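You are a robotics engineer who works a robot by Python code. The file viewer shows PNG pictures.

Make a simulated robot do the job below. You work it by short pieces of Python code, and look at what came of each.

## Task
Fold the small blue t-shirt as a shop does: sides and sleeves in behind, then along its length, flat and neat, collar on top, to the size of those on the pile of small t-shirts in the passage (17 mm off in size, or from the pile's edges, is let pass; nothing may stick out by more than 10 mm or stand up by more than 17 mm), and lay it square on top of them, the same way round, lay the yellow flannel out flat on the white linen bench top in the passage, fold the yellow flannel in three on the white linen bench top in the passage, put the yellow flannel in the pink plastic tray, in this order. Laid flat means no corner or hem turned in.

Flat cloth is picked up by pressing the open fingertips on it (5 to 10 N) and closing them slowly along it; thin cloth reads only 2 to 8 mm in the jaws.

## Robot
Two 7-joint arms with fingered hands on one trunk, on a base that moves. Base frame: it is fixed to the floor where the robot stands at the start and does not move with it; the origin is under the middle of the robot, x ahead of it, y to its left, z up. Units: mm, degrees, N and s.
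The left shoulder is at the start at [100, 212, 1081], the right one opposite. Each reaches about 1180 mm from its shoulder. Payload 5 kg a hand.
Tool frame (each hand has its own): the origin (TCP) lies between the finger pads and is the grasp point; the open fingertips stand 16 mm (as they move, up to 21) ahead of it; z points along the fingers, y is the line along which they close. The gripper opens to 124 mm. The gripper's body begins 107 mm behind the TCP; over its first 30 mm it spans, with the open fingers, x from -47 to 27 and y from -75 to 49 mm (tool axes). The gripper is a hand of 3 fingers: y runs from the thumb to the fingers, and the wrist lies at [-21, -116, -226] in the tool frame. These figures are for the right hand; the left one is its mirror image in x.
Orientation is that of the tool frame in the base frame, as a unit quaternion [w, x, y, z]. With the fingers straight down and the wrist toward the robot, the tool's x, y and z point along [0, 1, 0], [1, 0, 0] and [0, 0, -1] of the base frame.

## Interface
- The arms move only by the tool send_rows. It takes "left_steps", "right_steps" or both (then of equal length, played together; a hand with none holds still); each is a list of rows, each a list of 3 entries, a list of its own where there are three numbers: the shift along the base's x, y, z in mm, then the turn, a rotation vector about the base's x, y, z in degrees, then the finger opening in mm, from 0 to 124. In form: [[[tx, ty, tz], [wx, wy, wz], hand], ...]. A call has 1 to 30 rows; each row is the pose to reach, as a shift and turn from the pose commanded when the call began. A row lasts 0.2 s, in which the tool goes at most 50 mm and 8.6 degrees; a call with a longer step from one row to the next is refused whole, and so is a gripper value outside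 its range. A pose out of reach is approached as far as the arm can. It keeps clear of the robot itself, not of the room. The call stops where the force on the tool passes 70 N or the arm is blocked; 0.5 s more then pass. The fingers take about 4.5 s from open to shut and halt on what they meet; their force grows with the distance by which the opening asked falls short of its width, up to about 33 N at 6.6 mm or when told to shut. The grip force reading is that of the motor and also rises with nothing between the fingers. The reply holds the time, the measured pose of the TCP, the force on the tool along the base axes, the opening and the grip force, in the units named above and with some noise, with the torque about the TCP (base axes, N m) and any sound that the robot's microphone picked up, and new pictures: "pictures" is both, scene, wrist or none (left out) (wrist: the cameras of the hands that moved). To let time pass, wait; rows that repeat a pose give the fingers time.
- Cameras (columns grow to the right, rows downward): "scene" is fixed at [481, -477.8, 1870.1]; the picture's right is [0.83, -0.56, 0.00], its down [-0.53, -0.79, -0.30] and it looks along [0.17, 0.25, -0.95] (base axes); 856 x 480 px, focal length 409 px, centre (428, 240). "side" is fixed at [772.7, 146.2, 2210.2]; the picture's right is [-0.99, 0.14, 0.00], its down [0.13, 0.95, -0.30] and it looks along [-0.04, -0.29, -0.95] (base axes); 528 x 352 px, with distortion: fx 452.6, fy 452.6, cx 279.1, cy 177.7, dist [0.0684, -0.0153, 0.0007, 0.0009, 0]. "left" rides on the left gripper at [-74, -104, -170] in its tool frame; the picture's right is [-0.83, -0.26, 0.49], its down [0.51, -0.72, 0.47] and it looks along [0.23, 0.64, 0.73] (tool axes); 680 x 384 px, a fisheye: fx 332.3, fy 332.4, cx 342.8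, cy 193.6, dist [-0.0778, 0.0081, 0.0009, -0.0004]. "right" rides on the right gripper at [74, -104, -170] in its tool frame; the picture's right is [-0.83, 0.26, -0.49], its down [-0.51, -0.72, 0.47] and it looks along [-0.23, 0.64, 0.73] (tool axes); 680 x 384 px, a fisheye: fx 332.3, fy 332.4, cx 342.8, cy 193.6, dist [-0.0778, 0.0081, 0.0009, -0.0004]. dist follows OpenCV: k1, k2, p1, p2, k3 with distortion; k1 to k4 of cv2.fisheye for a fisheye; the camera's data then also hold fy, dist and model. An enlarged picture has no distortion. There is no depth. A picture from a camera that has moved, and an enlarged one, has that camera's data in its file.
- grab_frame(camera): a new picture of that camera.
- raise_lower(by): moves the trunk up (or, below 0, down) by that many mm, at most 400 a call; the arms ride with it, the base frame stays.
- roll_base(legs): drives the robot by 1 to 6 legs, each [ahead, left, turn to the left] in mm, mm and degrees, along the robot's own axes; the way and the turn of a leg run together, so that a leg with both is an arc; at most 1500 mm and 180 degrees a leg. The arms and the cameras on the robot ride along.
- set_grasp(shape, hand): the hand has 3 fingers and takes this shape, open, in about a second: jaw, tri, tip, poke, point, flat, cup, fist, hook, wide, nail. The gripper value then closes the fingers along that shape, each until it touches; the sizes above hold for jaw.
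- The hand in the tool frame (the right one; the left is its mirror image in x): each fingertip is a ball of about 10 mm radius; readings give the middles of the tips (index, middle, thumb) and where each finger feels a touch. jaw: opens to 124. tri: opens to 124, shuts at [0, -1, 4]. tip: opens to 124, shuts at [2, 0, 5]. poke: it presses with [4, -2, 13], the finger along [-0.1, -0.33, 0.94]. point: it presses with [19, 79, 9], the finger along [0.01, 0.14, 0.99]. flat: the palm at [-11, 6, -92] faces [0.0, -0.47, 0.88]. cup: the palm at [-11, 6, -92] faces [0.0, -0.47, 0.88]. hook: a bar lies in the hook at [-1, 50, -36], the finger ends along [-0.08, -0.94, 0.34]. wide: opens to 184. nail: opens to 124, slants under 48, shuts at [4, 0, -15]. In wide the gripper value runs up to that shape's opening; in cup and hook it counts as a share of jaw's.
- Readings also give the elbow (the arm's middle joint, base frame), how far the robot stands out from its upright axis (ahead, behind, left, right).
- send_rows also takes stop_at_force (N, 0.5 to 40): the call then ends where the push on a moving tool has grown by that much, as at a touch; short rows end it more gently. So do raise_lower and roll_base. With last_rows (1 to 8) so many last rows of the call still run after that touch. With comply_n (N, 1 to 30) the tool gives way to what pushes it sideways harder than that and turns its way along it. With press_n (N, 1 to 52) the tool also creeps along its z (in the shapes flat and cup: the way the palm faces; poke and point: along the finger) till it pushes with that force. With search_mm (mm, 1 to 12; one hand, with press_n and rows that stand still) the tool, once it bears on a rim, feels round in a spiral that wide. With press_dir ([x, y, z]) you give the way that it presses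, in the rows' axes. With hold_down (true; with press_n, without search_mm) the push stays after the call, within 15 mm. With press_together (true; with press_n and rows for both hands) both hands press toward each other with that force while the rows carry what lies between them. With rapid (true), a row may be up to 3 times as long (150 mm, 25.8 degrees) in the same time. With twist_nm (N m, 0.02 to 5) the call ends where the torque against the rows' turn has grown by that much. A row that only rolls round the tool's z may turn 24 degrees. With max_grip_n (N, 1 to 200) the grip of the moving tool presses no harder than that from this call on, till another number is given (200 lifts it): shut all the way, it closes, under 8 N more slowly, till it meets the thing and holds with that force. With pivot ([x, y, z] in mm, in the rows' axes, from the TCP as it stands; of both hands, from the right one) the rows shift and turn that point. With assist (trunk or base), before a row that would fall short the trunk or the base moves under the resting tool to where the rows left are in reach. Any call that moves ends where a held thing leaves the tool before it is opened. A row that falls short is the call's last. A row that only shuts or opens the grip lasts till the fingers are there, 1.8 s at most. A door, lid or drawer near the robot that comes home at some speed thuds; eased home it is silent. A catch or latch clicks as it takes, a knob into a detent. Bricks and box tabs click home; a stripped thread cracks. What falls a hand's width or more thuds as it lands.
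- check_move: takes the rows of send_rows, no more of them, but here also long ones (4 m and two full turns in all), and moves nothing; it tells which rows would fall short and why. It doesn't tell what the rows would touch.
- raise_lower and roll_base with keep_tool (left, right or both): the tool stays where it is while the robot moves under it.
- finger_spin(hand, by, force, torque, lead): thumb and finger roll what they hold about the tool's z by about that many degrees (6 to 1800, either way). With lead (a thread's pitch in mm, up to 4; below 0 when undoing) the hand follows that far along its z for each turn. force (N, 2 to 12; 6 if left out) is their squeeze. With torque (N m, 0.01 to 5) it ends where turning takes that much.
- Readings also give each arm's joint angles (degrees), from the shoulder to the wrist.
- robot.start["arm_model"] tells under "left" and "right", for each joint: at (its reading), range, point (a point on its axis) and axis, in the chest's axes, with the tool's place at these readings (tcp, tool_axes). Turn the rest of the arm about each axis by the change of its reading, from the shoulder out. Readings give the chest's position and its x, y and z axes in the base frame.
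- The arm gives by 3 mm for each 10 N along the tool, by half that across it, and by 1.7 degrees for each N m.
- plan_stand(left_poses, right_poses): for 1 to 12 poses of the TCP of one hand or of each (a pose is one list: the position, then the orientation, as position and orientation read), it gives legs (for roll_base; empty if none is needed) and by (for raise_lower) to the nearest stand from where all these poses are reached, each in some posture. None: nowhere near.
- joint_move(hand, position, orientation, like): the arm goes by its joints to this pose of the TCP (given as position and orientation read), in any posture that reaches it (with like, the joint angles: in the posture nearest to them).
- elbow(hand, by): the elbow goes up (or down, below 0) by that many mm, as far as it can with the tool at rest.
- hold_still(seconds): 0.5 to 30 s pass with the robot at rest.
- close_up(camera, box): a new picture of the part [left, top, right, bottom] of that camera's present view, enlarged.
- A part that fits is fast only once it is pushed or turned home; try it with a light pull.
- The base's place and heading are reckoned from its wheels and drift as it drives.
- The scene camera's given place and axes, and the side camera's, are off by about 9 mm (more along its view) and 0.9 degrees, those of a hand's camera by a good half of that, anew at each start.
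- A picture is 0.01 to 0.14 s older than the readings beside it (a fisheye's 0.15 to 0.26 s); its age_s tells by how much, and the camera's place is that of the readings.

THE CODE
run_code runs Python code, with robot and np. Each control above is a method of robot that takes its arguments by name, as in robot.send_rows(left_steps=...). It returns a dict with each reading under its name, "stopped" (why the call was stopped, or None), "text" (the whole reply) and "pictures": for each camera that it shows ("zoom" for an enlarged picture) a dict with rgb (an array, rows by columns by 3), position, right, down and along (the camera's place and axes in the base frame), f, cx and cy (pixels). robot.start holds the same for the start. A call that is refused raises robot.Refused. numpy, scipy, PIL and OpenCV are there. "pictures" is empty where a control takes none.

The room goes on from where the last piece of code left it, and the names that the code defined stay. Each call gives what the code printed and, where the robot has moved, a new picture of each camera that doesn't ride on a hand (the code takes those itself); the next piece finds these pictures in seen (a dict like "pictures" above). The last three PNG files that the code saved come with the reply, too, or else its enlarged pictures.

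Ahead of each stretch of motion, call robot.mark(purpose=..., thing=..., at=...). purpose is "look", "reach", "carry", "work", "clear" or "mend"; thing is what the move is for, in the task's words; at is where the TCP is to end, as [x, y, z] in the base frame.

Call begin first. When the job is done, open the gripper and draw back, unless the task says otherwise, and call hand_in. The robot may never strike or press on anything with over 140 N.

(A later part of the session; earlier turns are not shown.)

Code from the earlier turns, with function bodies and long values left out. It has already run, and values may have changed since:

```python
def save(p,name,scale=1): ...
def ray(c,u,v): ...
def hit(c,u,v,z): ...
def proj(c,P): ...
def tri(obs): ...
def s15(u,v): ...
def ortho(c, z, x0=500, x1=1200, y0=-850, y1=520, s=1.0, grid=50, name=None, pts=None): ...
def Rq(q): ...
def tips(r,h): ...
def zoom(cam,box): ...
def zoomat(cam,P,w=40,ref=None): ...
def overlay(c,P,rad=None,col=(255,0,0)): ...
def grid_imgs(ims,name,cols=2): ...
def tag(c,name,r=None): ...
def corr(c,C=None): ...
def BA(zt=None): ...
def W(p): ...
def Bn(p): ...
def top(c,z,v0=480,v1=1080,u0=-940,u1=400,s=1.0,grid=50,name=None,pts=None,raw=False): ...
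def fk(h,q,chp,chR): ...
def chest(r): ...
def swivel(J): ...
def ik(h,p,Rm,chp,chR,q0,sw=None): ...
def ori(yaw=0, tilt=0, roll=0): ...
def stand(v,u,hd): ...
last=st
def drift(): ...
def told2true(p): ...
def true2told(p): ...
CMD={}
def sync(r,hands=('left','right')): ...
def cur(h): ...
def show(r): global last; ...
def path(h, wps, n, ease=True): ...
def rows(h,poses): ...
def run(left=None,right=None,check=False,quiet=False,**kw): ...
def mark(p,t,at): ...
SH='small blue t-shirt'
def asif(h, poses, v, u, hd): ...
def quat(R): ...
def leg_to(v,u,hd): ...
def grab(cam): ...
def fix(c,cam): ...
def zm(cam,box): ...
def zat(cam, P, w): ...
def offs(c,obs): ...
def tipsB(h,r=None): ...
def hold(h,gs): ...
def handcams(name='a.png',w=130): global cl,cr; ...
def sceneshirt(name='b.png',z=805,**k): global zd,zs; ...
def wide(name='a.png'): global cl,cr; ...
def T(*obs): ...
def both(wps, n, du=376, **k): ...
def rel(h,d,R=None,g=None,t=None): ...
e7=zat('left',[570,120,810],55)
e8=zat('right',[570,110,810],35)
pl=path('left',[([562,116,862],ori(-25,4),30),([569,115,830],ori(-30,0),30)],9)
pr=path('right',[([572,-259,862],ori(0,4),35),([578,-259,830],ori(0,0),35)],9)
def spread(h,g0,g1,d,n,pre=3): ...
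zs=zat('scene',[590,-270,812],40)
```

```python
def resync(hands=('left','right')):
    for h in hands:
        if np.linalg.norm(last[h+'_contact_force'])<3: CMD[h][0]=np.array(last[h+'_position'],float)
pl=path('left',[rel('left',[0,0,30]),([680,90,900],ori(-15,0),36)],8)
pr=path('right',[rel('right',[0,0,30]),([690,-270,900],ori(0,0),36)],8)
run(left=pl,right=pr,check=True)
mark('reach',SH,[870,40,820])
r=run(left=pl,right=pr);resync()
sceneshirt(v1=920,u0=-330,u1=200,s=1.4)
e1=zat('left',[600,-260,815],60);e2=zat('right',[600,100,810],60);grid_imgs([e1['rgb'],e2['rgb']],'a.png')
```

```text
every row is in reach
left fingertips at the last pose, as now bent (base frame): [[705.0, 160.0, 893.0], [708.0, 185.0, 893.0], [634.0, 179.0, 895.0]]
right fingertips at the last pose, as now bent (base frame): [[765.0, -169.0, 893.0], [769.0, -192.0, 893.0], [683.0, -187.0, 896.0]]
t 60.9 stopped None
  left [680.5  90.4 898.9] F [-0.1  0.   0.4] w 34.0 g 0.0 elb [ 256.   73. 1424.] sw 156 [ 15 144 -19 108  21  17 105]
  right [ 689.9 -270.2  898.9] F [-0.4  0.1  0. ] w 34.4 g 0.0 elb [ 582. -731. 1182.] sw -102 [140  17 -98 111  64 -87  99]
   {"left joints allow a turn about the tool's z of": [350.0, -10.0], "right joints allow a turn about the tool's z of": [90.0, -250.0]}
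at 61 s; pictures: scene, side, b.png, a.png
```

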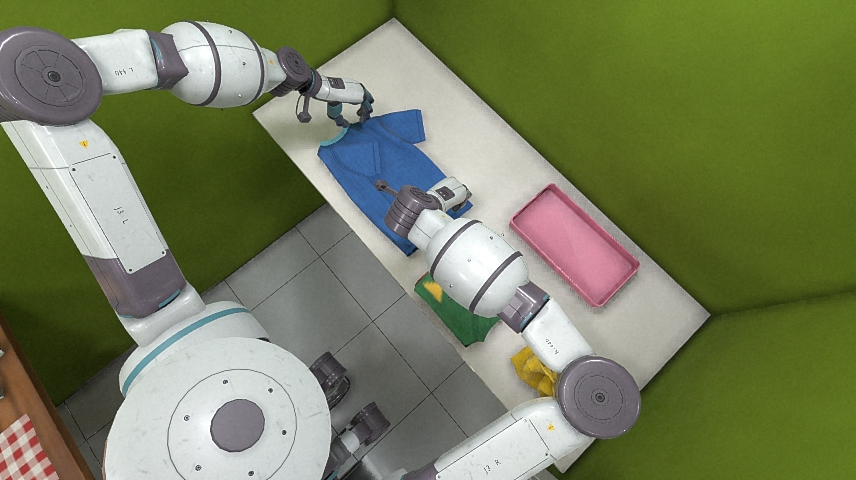

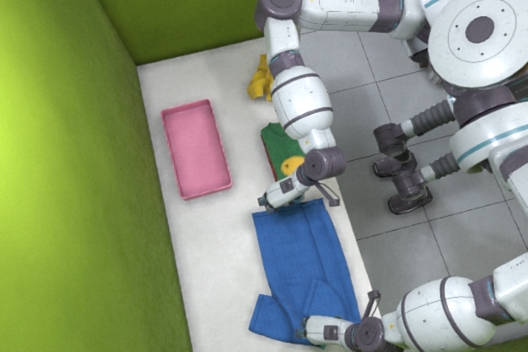

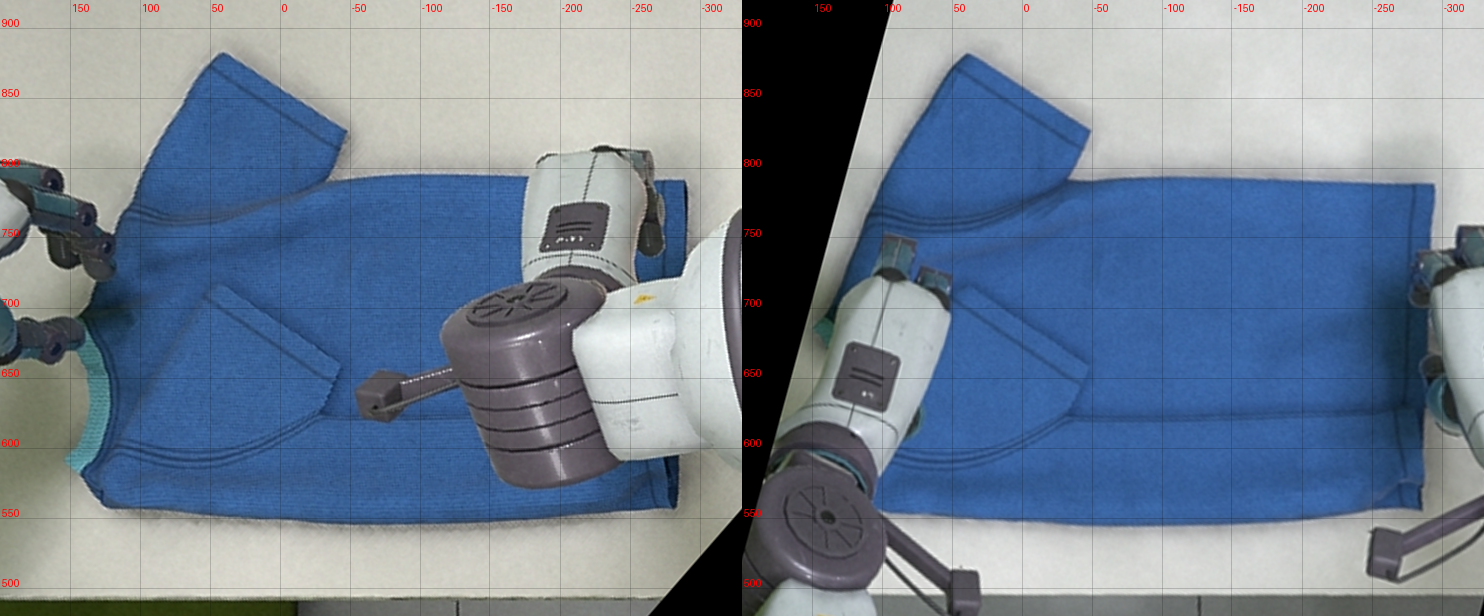

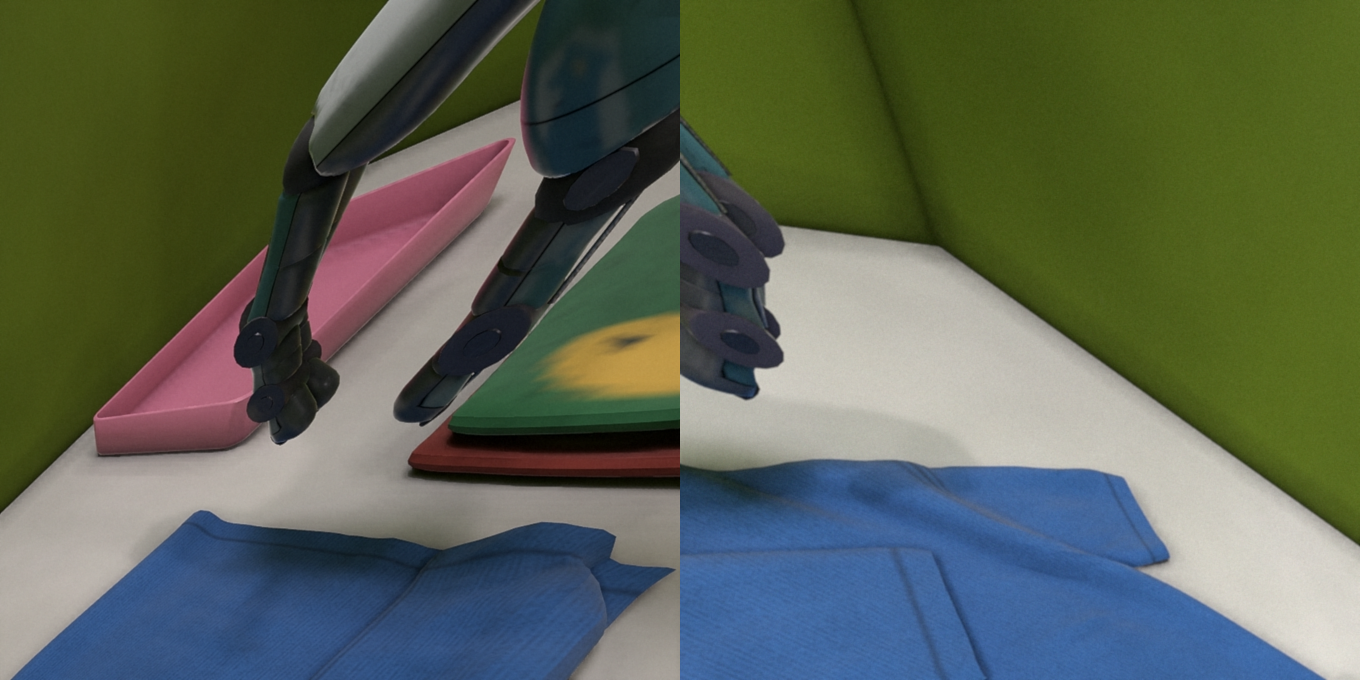

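```python
e3=zat('side',[590,-260,812],25);e6=zat('scene',[590,-265,812],30);e4=zat('scene',[575,115,812],30)
save(e3,'a.png',1.5);save(e6,'b.png');save(e4,'c.png')
```

```text
at 61 s; pictures: a.png, b.png, c.png
```

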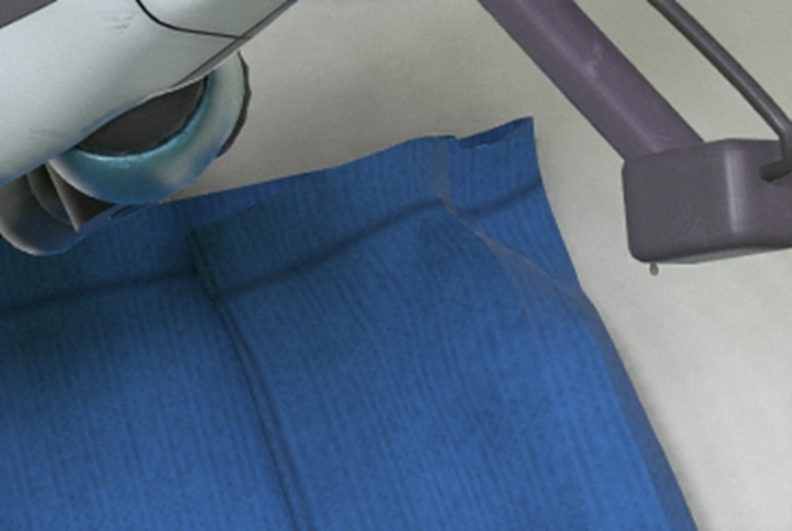

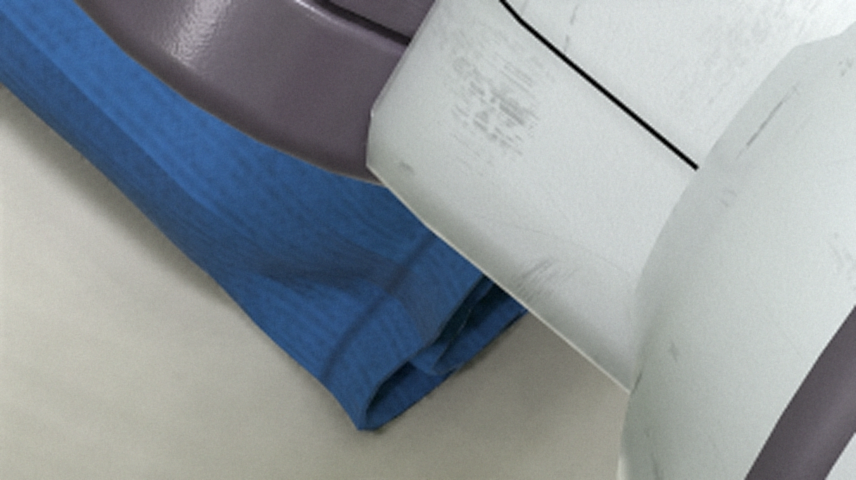

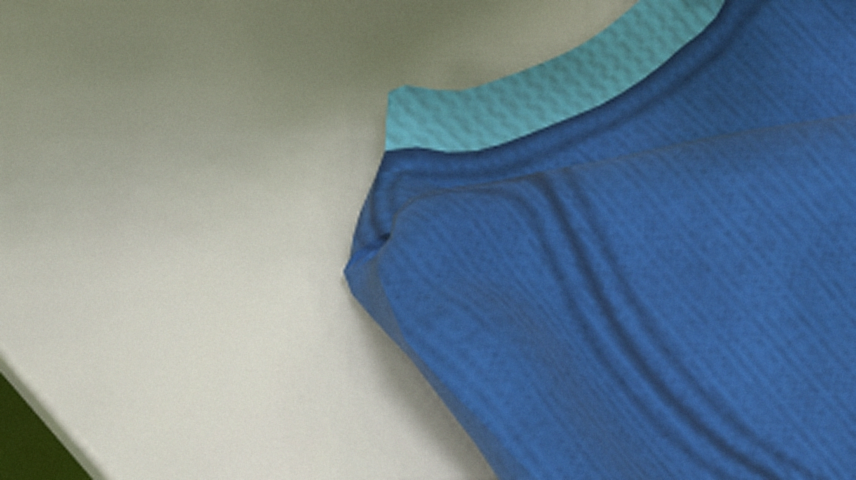

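```python
print('ridge',T((e1,613,535),(e3,*s15(437,137))))
print('tip',T((e1,675,570),(e3,*s15(532,117)),(e6,362,430)))
print('flap corner',T((e1,440,550),(e3,*s15(190,232))))
print('hemline ridge',T((e1,597,562),(e3,*s15(437,203))))
e9=zat('right',[580,-260,812],70);save(e9,'a.png')
e7=zat('left',[570,120,810],70);save(e7,'b.png')
```

```text
ridge (array([ 581.6, -279.9,  828. ]), [3.6, 3.6])
tip (array([ 557.4, -283.8,  809.7]), [3.5, 2.2, 1.4])
flap corner (array([ 632.9, -277. ,  814.1]), [2.8, 2.8])
hemline ridge (array([ 581.1, -269.2,  821.2]), [0.2, 0.2])
at 61 s; pictures: a.png, b.png
```

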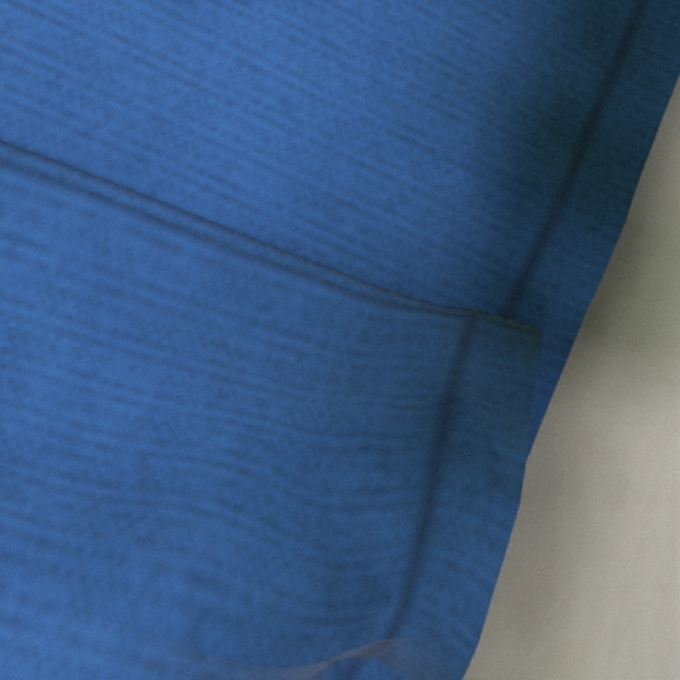

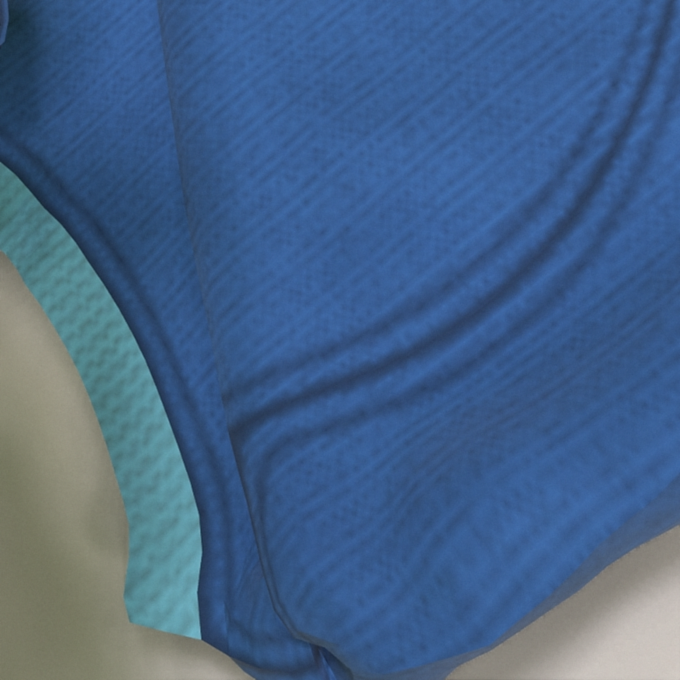

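```python
print(robot.check_move(left_steps=rows('left',[([850,25,840],ori(-30,0),26)]))['text'])
c1,c2=chest(last);q0=np.array(last['left_joint angles'])
def jsim(h,tgt,R,seed,sw):
    c1,c2=chest(last);q0=np.array(last[h+'_joint angles'])
    q,e,J=ik(h,true2told(W(tgt)),(drift()[0].inv()*R).as_matrix(),c1,c2,np.array(seed,float),sw)
    print(q.round(0),round(e,1))
    for s in np.linspace(0,1,9):
        p,Rm,J=fk(h,q0+(q-q0)*s,c1,c2); print('  ',Bn(p).round(0),'elb',Bn(J[3]).round(0),'wr',Bn(J[5]).round(0),'cam',Bn(p+Rm@[74 if h=='right' else -74,-104,-170]).round(0))
    return q
q=jsim('left',[840,30,880],ori(-30,0),[120,60,-80,90,70,-60,30],90)
q=jsim('left',[840,30,880],ori(-30,0),[120,60,-80,90,70,-60,30],75)
```

```text
every row is in reach
left fingertips at the last pose, as now bent (base frame): [[865.0, 114.0, 836.0], [876.0, 134.0, 836.0], [826.0, 139.0, 837.0]]
[130.  64. -92.  84. 101. -55. -16.] 0.0
   [686.  88. 899.] elb [ 261.   72. 1424.] wr [ 581.  139. 1125.] cam [ 567.   44. 1069.]
   [682. 226. 961.] elb [ 158.  132. 1396.] wr [ 513.  234. 1151.] cam [ 536.  143. 1091.]
   [649. 335. 968.] elb [  82.  181. 1333.] wr [ 458.  301. 1131.] cam [ 507.  219. 1075.]
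   [625. 395. 922.] elb [  43.  218. 1250.] wr [ 436.  337. 1082.] cam [ 499.  262. 1030.]
   [634. 395. 853.] elb [  47.  243. 1165.] wr [ 456.  341. 1027.] cam [521. 265. 978.]
   [680. 339. 797.] elb [  90.  253. 1095.] wr [516. 315. 990.] cam [568. 230. 942.]
   [745. 245. 780.] elb [ 161.  250. 1055.] wr [598. 263. 988.] cam [628. 167. 940.]
   [805. 135. 810.] elb [ 245.  232. 1054.] wr [ 685.  191. 1027.] cam [682.  91. 978.]
   [846.  28. 880.] elb [ 324.  201. 1094.] wr [ 756.  105. 1106.] cam [ 718.   16. 1050.]
[109.  62. -61.  84.  89. -66. -15.] 0.0
   [686.  88. 899.] elb [ 261.   72. 1424.] wr [ 581.  139. 1125.] cam [ 567.   44. 1069.]
   [702. 205. 957.] elb [ 174.  133. 1392.] wr [ 533.  216. 1147.] cam [ 552.  126. 1085.]
   [689. 306. 975.] elb [ 108.  183. 1332.] wr [ 495.  273. 1137.] cam [ 540.  192. 1076.]
   [671. 371. 950.] elb [  72.  220. 1254.] wr [ 480.  308. 1104.] cam [ 539.  235. 1046.]
   [673. 387. 897.] elb [  71.  244. 1170.] wr [ 495.  318. 1065.] cam [ 556.  247. 1006.]
   [703. 348. 844.] elb [ 104.  254. 1095.] wr [ 540.  302. 1033.] cam [592. 223. 975.]
   [753. 265. 816.] elb [ 165.  248. 1040.] wr [ 608.  259. 1025.] cam [639. 170. 968.]
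   [806. 153. 829.] elb [ 245.  228. 1014.] wr [ 685.  193. 1048.] cam [684.  97. 993.]
   [846.  28. 880.] elb [ 330.  194. 1021.] wr [ 756.  105. 1106.] cam [ 718.   16. 1050.]
at 61 s; pictures: scene, side
```

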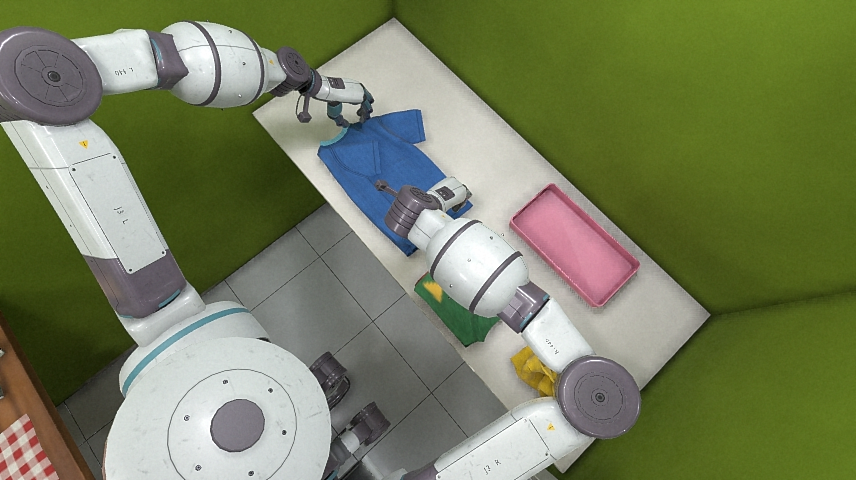

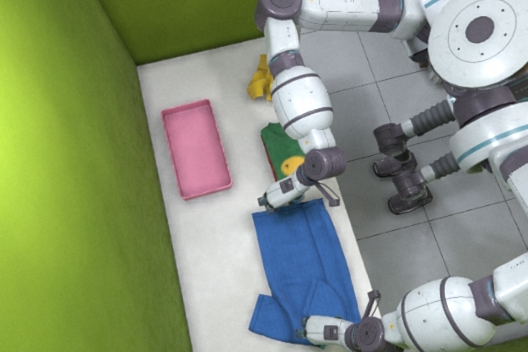

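```python
GL=np.array([846,30,832.]);GR=np.array([772,-272,830.])
pl=path('left',[([810,45,875],ori(-28,0),26),(GL,ori(-30,0),26)],10)
pr=path('right',[([755,-272,870],ori(0,0),26),(GR,ori(0,0),26)],10)
run(left=pl,right=pr,check=True)
seq=[(GL,ori(-30,0),26),([790,30,900],ori(-30,12),0),([720,30,920],ori(-30,25),0),([615,30,835],ori(-30,45),0)]
print(robot.check_move(left_steps=rows('left',seq))['text'])
seq=[(GR,ori(0,0),26),([740,-272,850],ori(0,20),0),([690,-272,830],ori(0,45),0)]
print(robot.check_move(right_steps=rows('right',seq))['text'])
r=run(left=pl,right=pr);resync()
def landing(name='a.png',z=805,hs=('left','right'),w=100):
    ims=[]
    for h in hs:
        c=zm(h,[210,110,470,370]); p=cur(h)[0]
        ims.append(top(c,z,v0=round(p[0]-w,-1),v1=round(p[0]+w,-1),u0=round(p[1]-w,-1),u1=round(p[1]+w,-1),s=3,grid=20,pts=tipsB(h)))
    grid_imgs(ims,name)
landing()
```

```text
every row is in reach
left fingertips at the last pose, as now bent (base frame): [[861.0, 118.0, 828.0], [871.0, 139.0, 828.0], [821.0, 144.0, 829.0]]
right fingertips at the last pose, as now bent (base frame): [[828.0, -162.0, 826.0], [836.0, -185.0, 826.0], [783.0, -176.0, 828.0]]
every row is in reach
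left fingertips at the last pose, as now bent (base frame): [[628.0, 91.0, 849.0], [638.0, 112.0, 850.0], [600.0, 111.0, 817.0]]
every row is in reach
right fingertips at the last pose, as now bent (base frame): [[743.0, -173.0, 843.0], [749.0, -196.0, 847.0], [710.0, -185.0, 812.0]]
t 63.4 stopped None
  left [846.2  30.2 831.6] F [-0.2 -0.4  0.2] w 25.6 g 0.1 elb [ 384.   96. 1297.] sw 145 [-12 139  11  84  -5  26 120]
  right [ 772.9 -272.2  829.7] F [-0.1  0.  -0.4] w 25.1 g 0.0 elb [ 591. -724. 1136.] sw -102 [ 134   16 -102  101   58  -79   93]
   {"left joints allow a turn about the tool's z of": [100.0, -20.0], "right joints allow a turn about the tool's z of": [100.0, -230.0]}
at 63 s; pictures: scene, side, a.png
```

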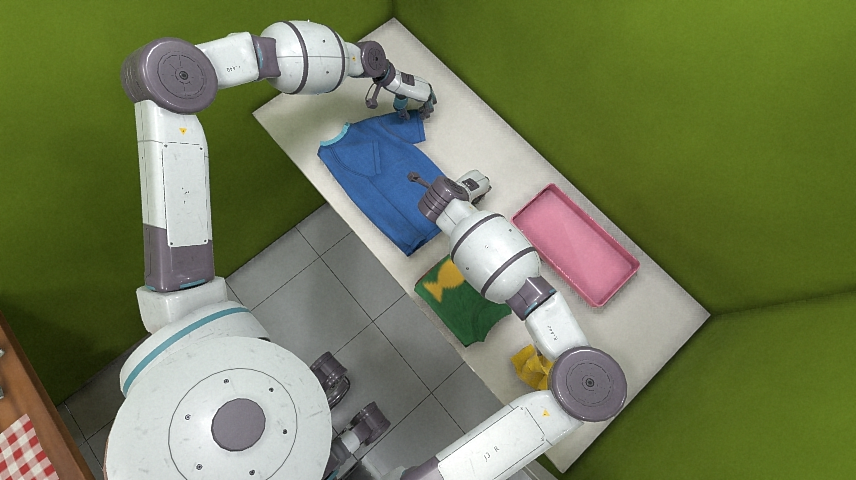

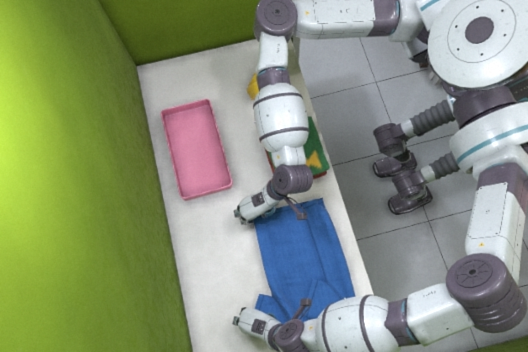

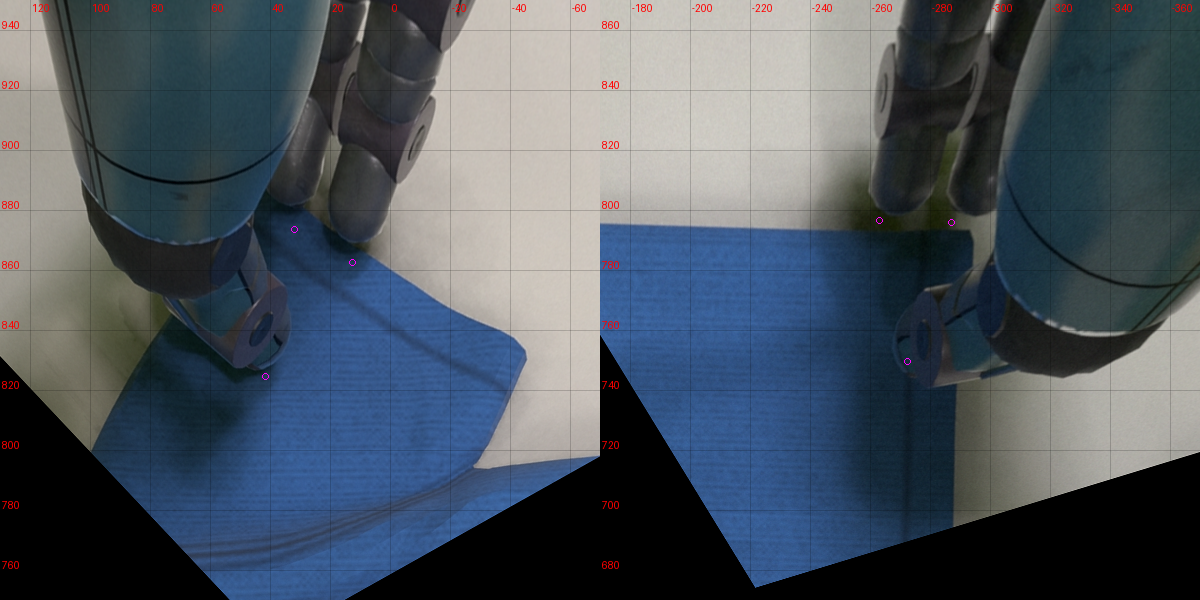

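```python
def pinch(g0,hs=('left','right'),F=6,pre=5):
    gs=[g0]*pre+[x for x in np.arange(g0-4,9,-4)]+[5,0,0]
    r=run(**{h:hold(h,gs) for h in hs},press_n=F)
    for h in hs: CMD[h][2]=0.; CMD[h][0]=CMD[h][0]-np.array([0,0,0.6*min(F,max(0,r[h+'_contact_force'][2]))])
    return r
mark('reach',SH,[847,30,818])
r=run(left=path('left',[([848,29,822],None,26)],2),right=path('right',[([771,-272,820],None,26)],2),quiet=True)
mark('work',SH,[847,30,818])
r=pinch(26)
handcams()
```

```text
t 68.3 stopped None
  left [848.   28.4 817.5] F [-2.  -1.   6.8] w 1.9 g 32.4 elb [ 391.   98. 1287.] sw 145 [-14 139  12  83  -4  25 119]
  right [ 769.9 -271.5  813.1] F [-2.6 -0.5  6.4] w 6.3 g 33.3 elb [ 592. -724. 1123.] sw -102 [ 133   16 -102  101   56  -79   94]
   {'left_mean force': [-0.33, -0.13, 4.84], 'right_mean force': [-0.63, 0.03, 4.63], 'right_touch': [[13.4, 12.8, 14.8], None, None], "left joints allow a turn about the tool's z of": [100.0, -20.0], "right joints allow a turn about the tool's z of": [100.0, -230.0]}
at 68 s; pictures: scene, side, a.png
```

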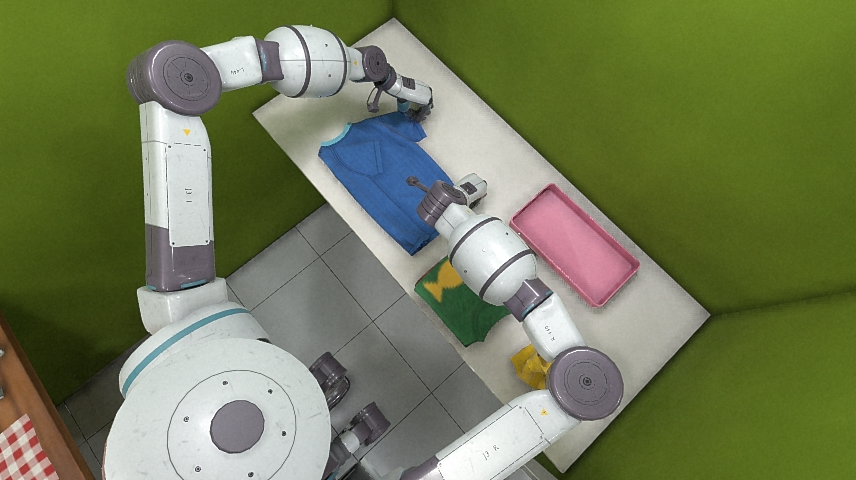

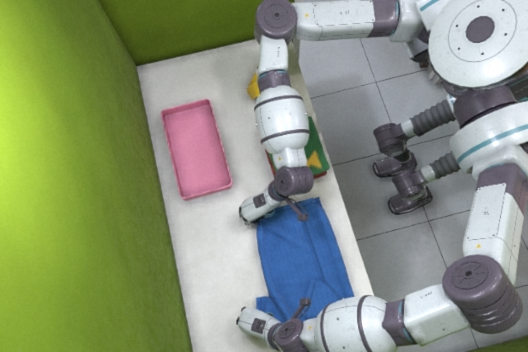

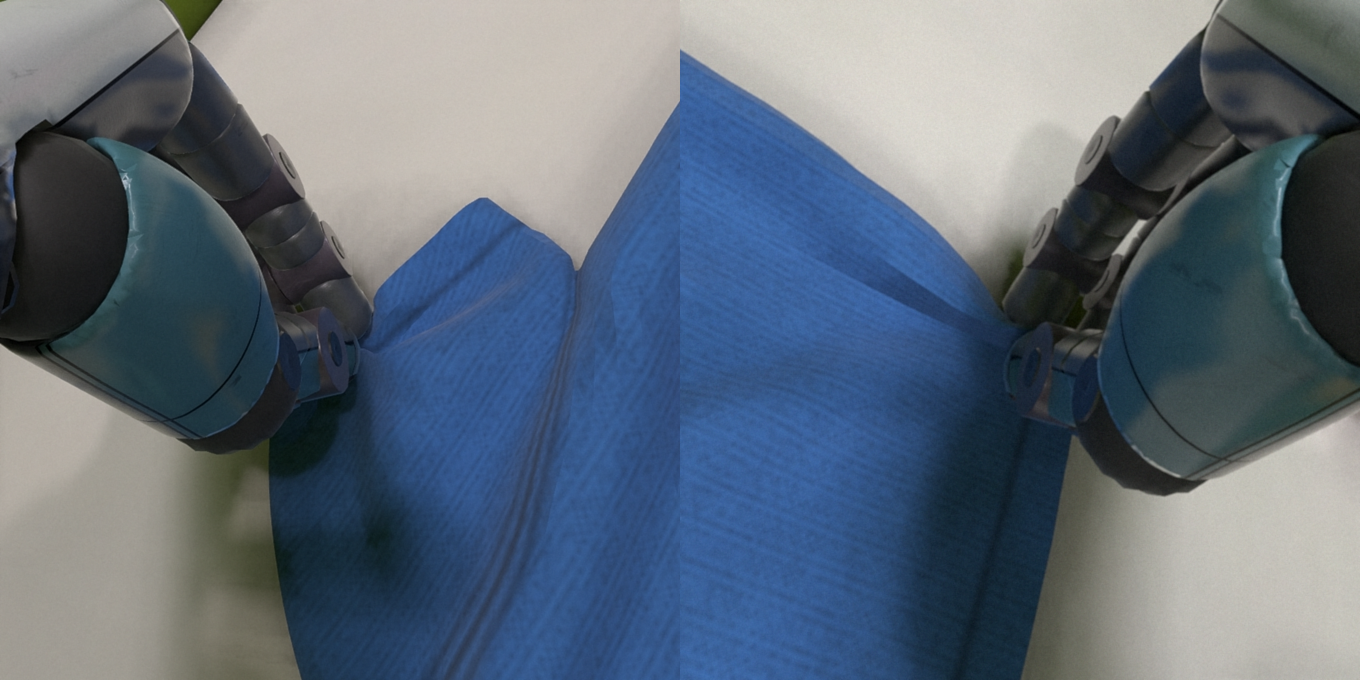

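```python
sceneshirt(v1=920,u0=-330,u1=200,s=1.4,z=808)
```

```text
at 68 s; pictures: b.png
```

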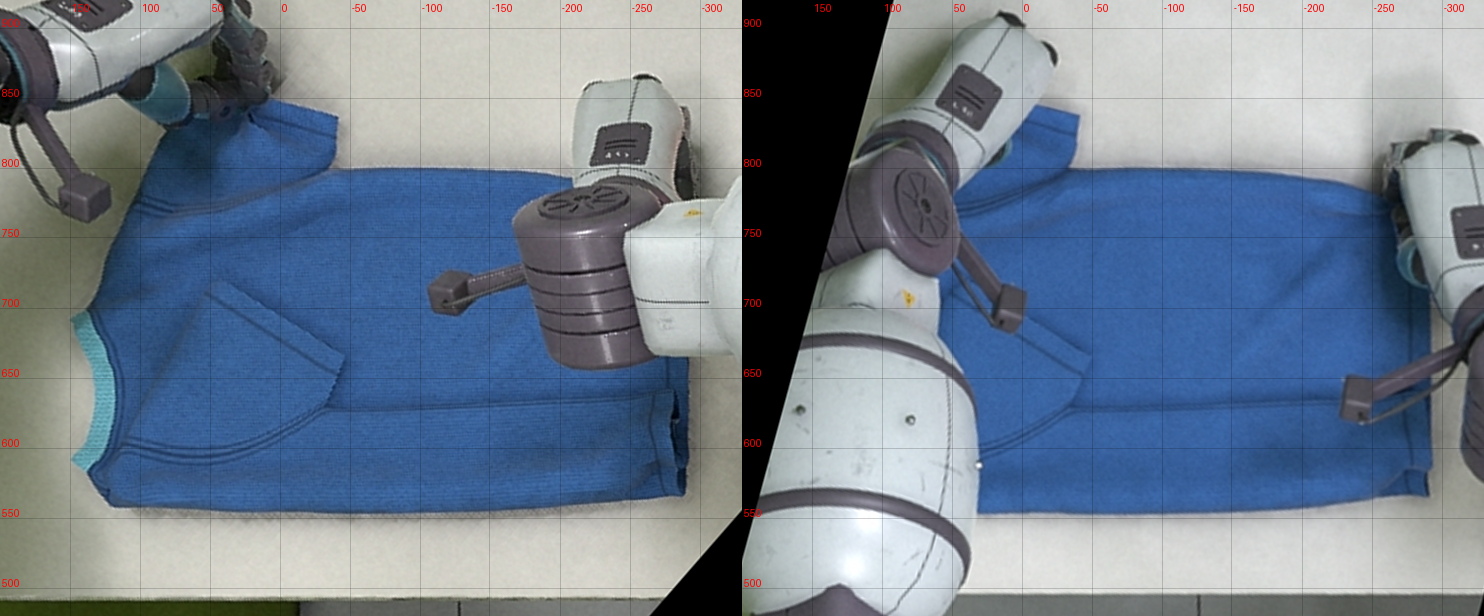

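```python
pl=path('left',[([835,28,858],ori(-27,5),0,1),([750,28,908],ori(-10,20),0,3),([675,28,888],ori(5,35),0,4.6),([630,28,842],ori(15,42),0,6)],20)
pr=path('right',[([768,-271,832],ori(0,5),0,1),([742,-271,852],ori(0,20),0,3),([713,-271,848],ori(0,35),0,4.6),([695,-271,834],ori(0,42),0,6)],20)
run(left=pl,right=pr,check=True)
mark('work',SH,[630,28,842])
r=run(left=pl,right=pr);resync()
sceneshirt(v1=920,u0=-330,u1=200,s=1.4,z=810);wide()
```

```text
every row is in reach
left fingertips at the last pose, as now bent (base frame): [[638.0, 105.0, 845.0], [626.0, 122.0, 844.0], [625.0, 108.0, 841.0]]
right fingertips at the last pose, as now bent (base frame): [[741.0, -173.0, 840.0], [739.0, -198.0, 836.0], [727.0, -182.0, 830.0]]
t 69.7 stopped stopped in row 4 (left hand): the held thing left the tool; the commanded pose is now the measured one
  left [838.3  28.6 852.5] F [ 0.2 -0.3  0.4] w 0.0 g 30.5 elb [ 359.  110. 1308.] sw 143 [ -8 137  10  88  -4  21 120]
  right [ 768.5 -270.9  829.7] F [-0.4  0.2 -0.6] w 5.3 g 32.5 elb [ 592. -724. 1132.] sw -102 [ 134   16 -102  103   53  -80   96]
   {"left joints allow a turn about the tool's z of": [340.0, -20.0], "right joints allow a turn about the tool's z of": [100.0, -240.0], 'stopped in row 4 (left hand)': 'the held thing left the tool; the commanded pose is now the measured one'}
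clock: 69.7
left_position: [833.8, 132.6, 852.5]
left_orientation: [0.026, 0.821, 0.57, 0.022]
left_contact_force: [0.2, -0.3, 0.4]
left_moment: [0.07, 0.05, 0.01]
left_grip_width: 0.0
left_grip_force: 30.5
left_shape: jaw
left_fingertips: [[-6.5, 8.1, 4.2], [15.3, 4.4, 1.9], [1.8, -1.3, -0.3]]
left_joint angles: [-8.0, 137.0, 10.1, 87.9, -3.8, 21.1, 119.9]
left_elbow: [347.9, 153.0, 1307.9]
right_position: [802.1, -173.2, 829.7]
right_orientation: [0.021, 0.662, 0.749, 0.023]
right_contact_force: [-0.4, 0.2, -0.6]
right_moment: [0.0, -0.09, -0.02]
right_grip_width: 5.3
right_grip_force: 32.5
at 70 s; pictures: scene, side, b.png, a.png
```

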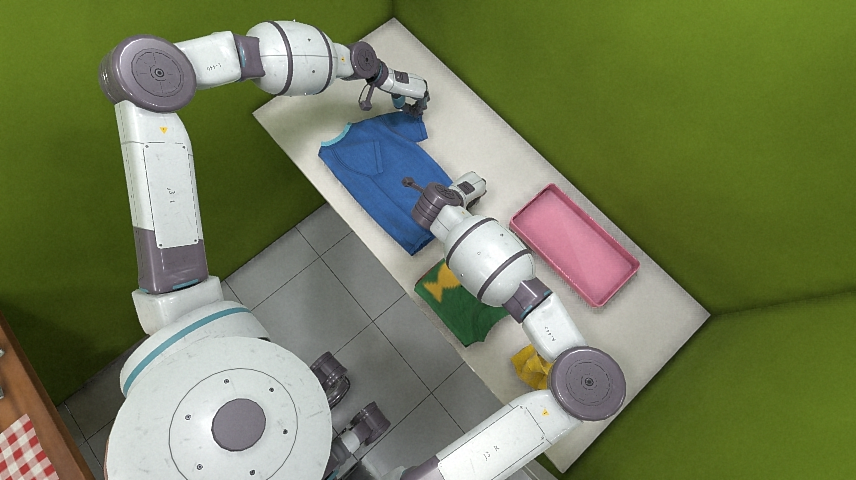

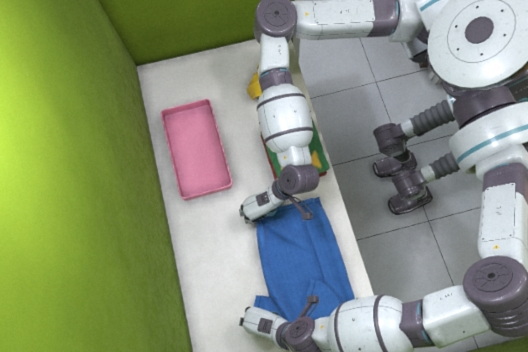

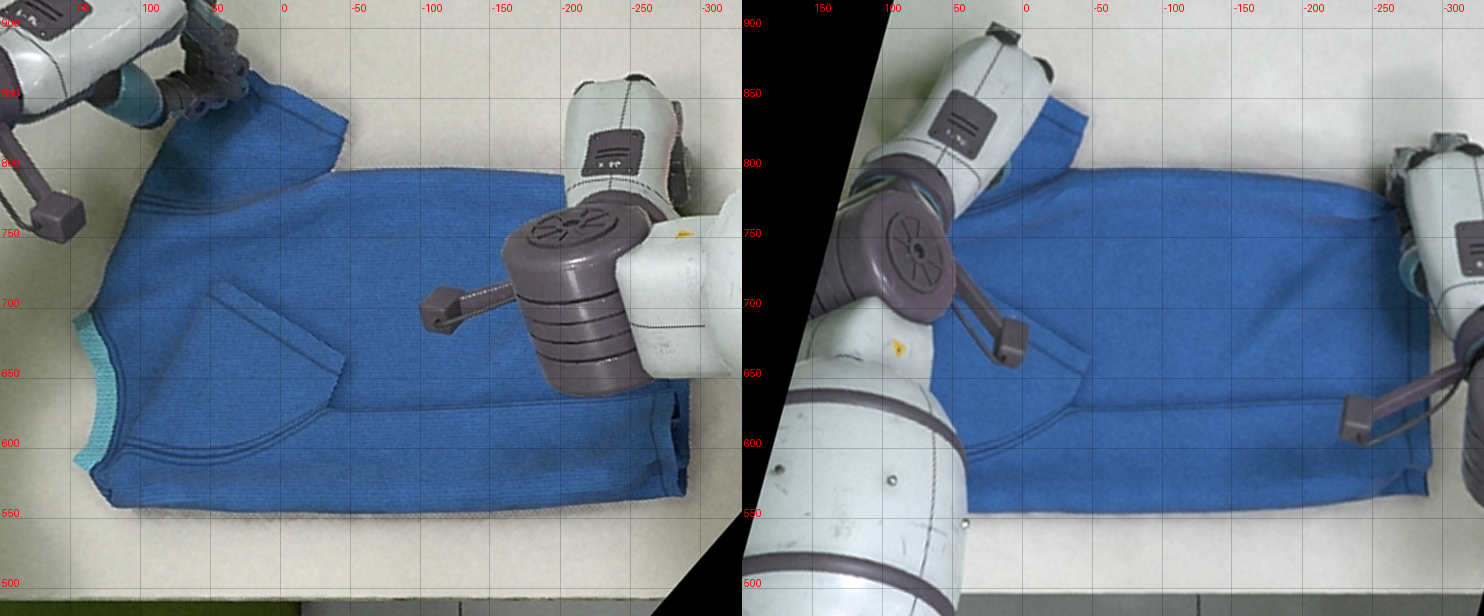

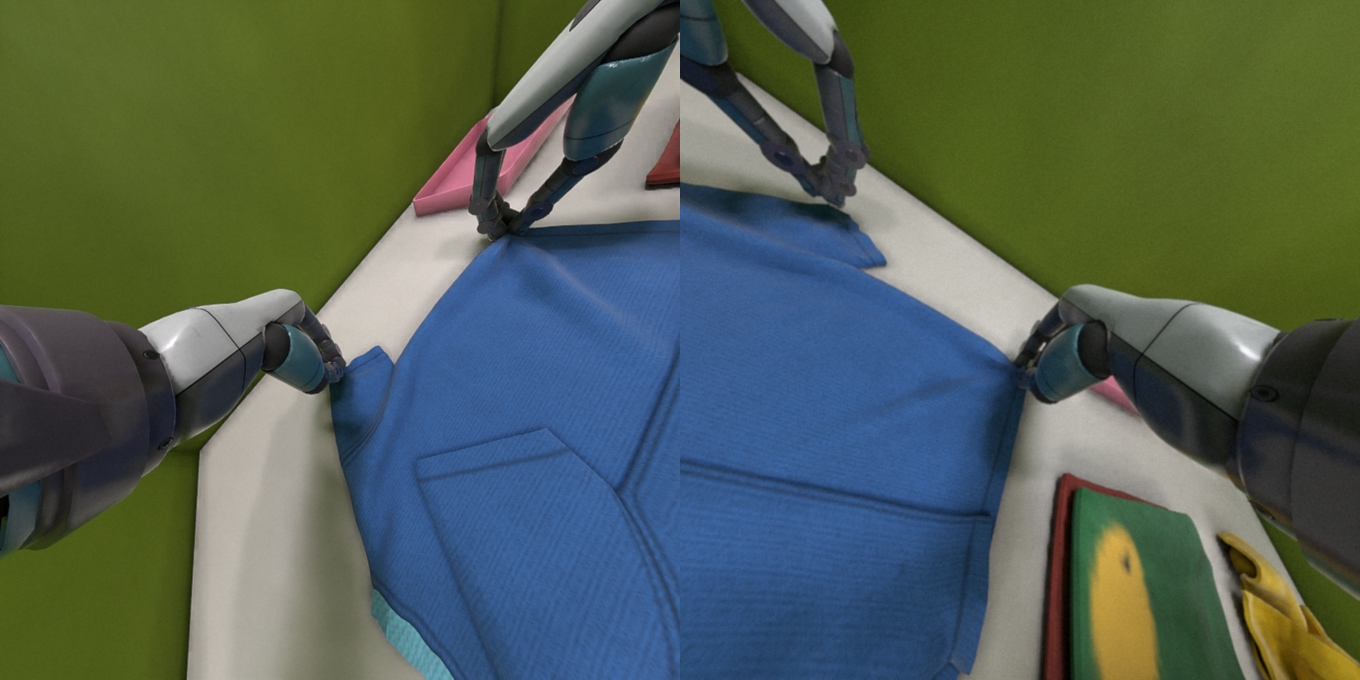

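```python
CMD['left'][2]=0.;CMD['right'][2]=0.
mark('mend',SH,[848,28,818])
r=run(left=path('left',[([846,30,846],ori(-30,1),24),([850,28,832],ori(-30,1),38)],8));resync(['left'])
landing(hs=('left',),z=806)
```

```text
t 72.0 stopped None
  left [850.8  28.3 831.8] F [-0.1  0.1  0.7] w 37.0 g 0.0 elb [ 385.   98. 1294.] sw 145 [-12 139  12  83  -4  25 119]
  right [ 769.1 -271.   829.1] F [-0.5  0.3 -0.5] w 5.3 g 33.0 elb [ 592. -724. 1131.] sw -102 [ 134   16 -102  103   53  -80   96]
   {"left joints allow a turn about the tool's z of": [100.0, -20.0]}
at 72 s; pictures: scene, side, a.png
```

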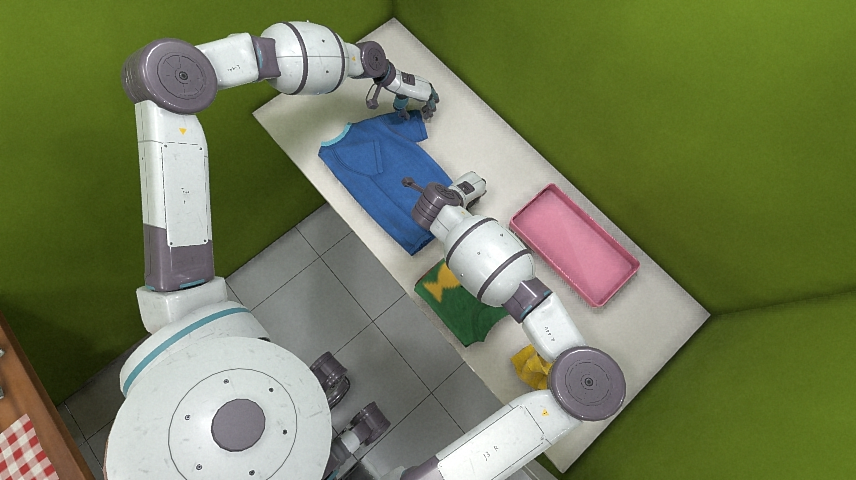

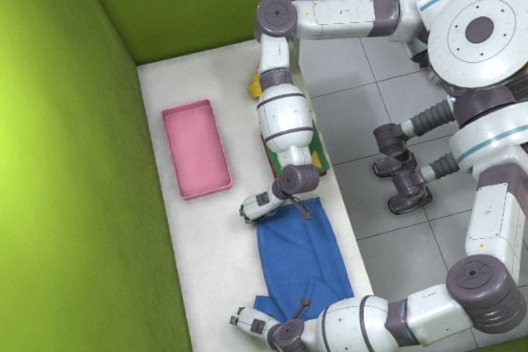

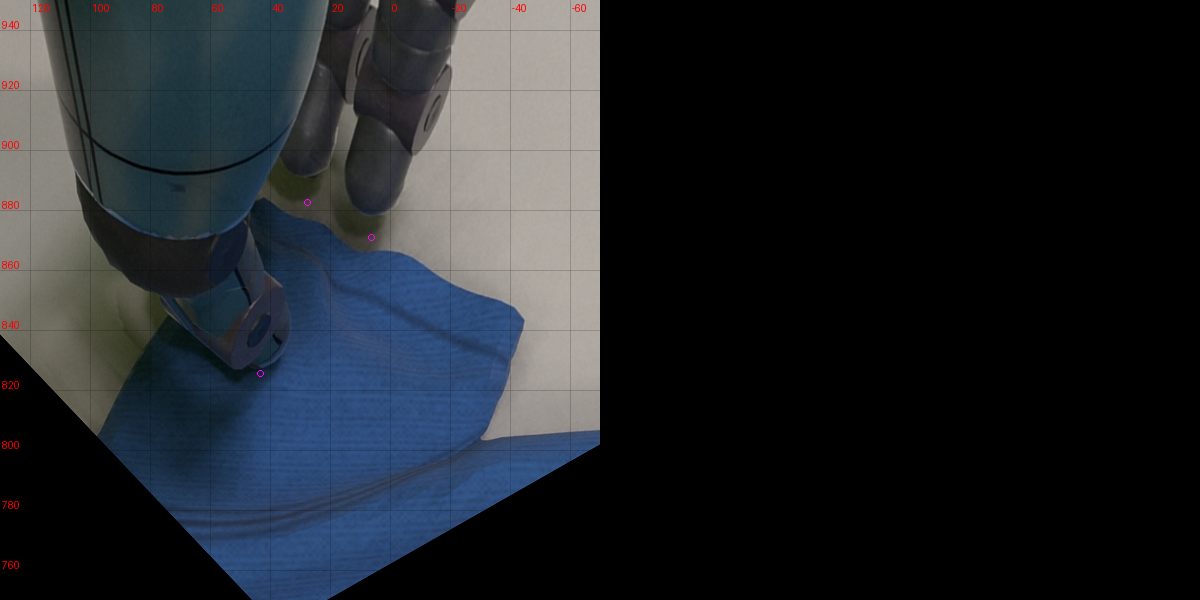

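```python
r=run(left=path('left',[([849,29,821],None,38)],2),quiet=True)
r=pinch(38,hs=('left',),F=8)
handcams()
```

```text
t 78.8 stopped None
  left [848.9  27.8 817. ] F [-2.1 -1.3  7.6] w 4.6 g 32.5 elb [ 387.  101. 1286.] sw 145 [-14 138  12  84  -3  24 118]
  right [ 768.6 -271.2  829.8] F [-0.4  0.1 -0.1] w 5.3 g 33.6 elb [ 592. -724. 1131.] sw -102 [ 134   16 -102  103   53  -80   96]
   {'left_mean force': [-0.16, -0.14, 7.3], 'left_touch': [[-13.8, 9.8, 14.7], None, None], 'right_mean force': [-0.43, 0.08, -0.26], "left joints allow a turn about the tool's z of": [100.0, -20.0]}
at 79 s; pictures: scene, side, a.png
```

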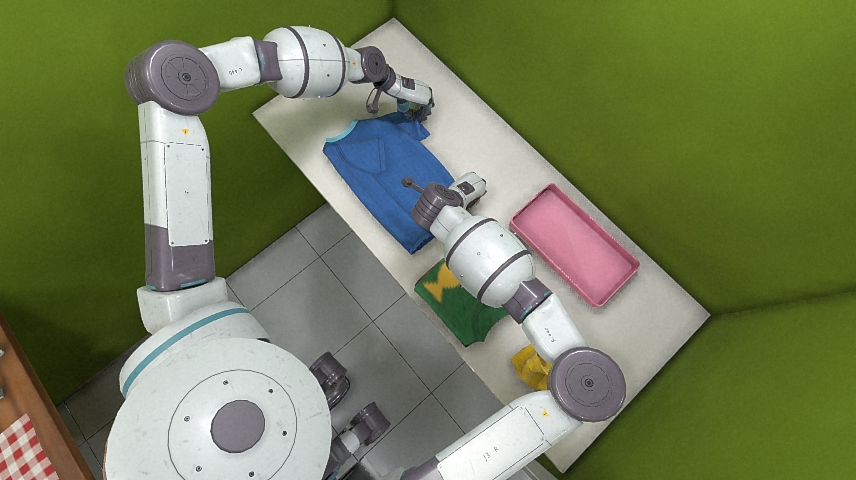

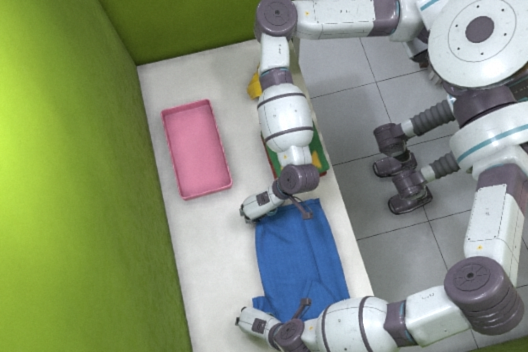

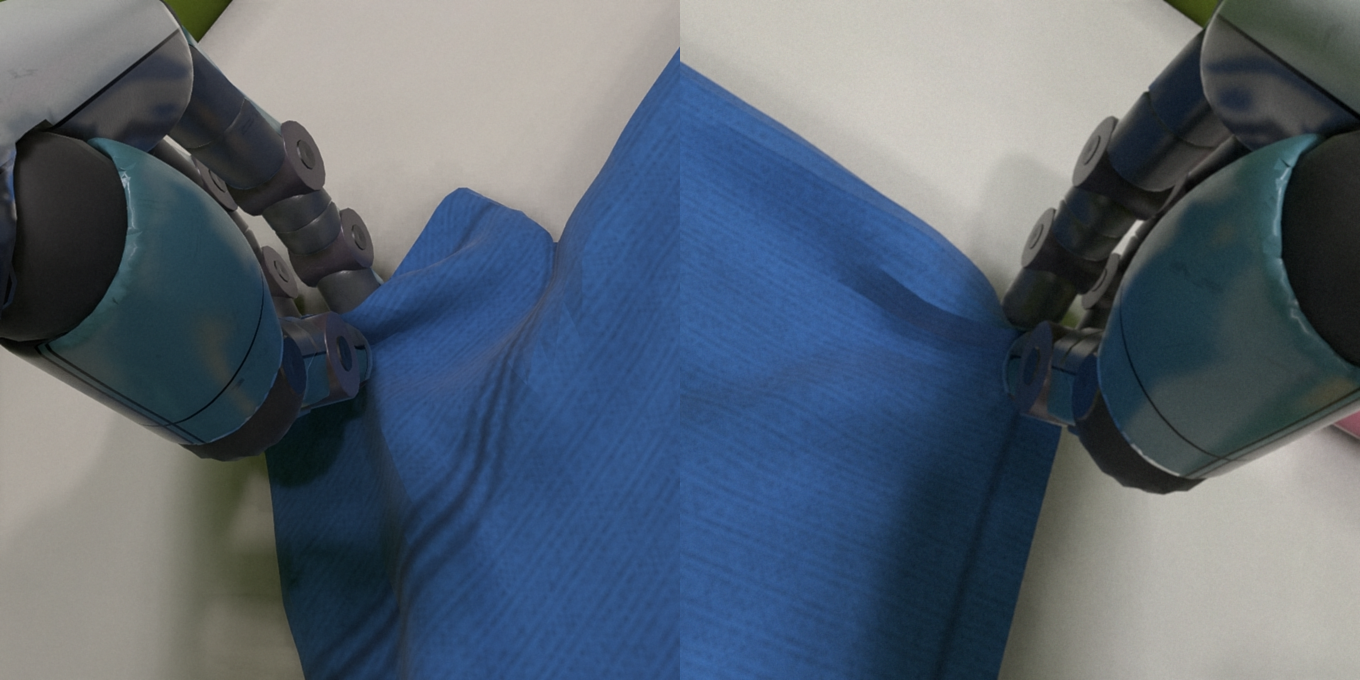

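```python
sceneshirt(v1=920,u0=-330,u1=200,s=1.4,z=808)
```

```text
at 79 s; pictures: b.png
```

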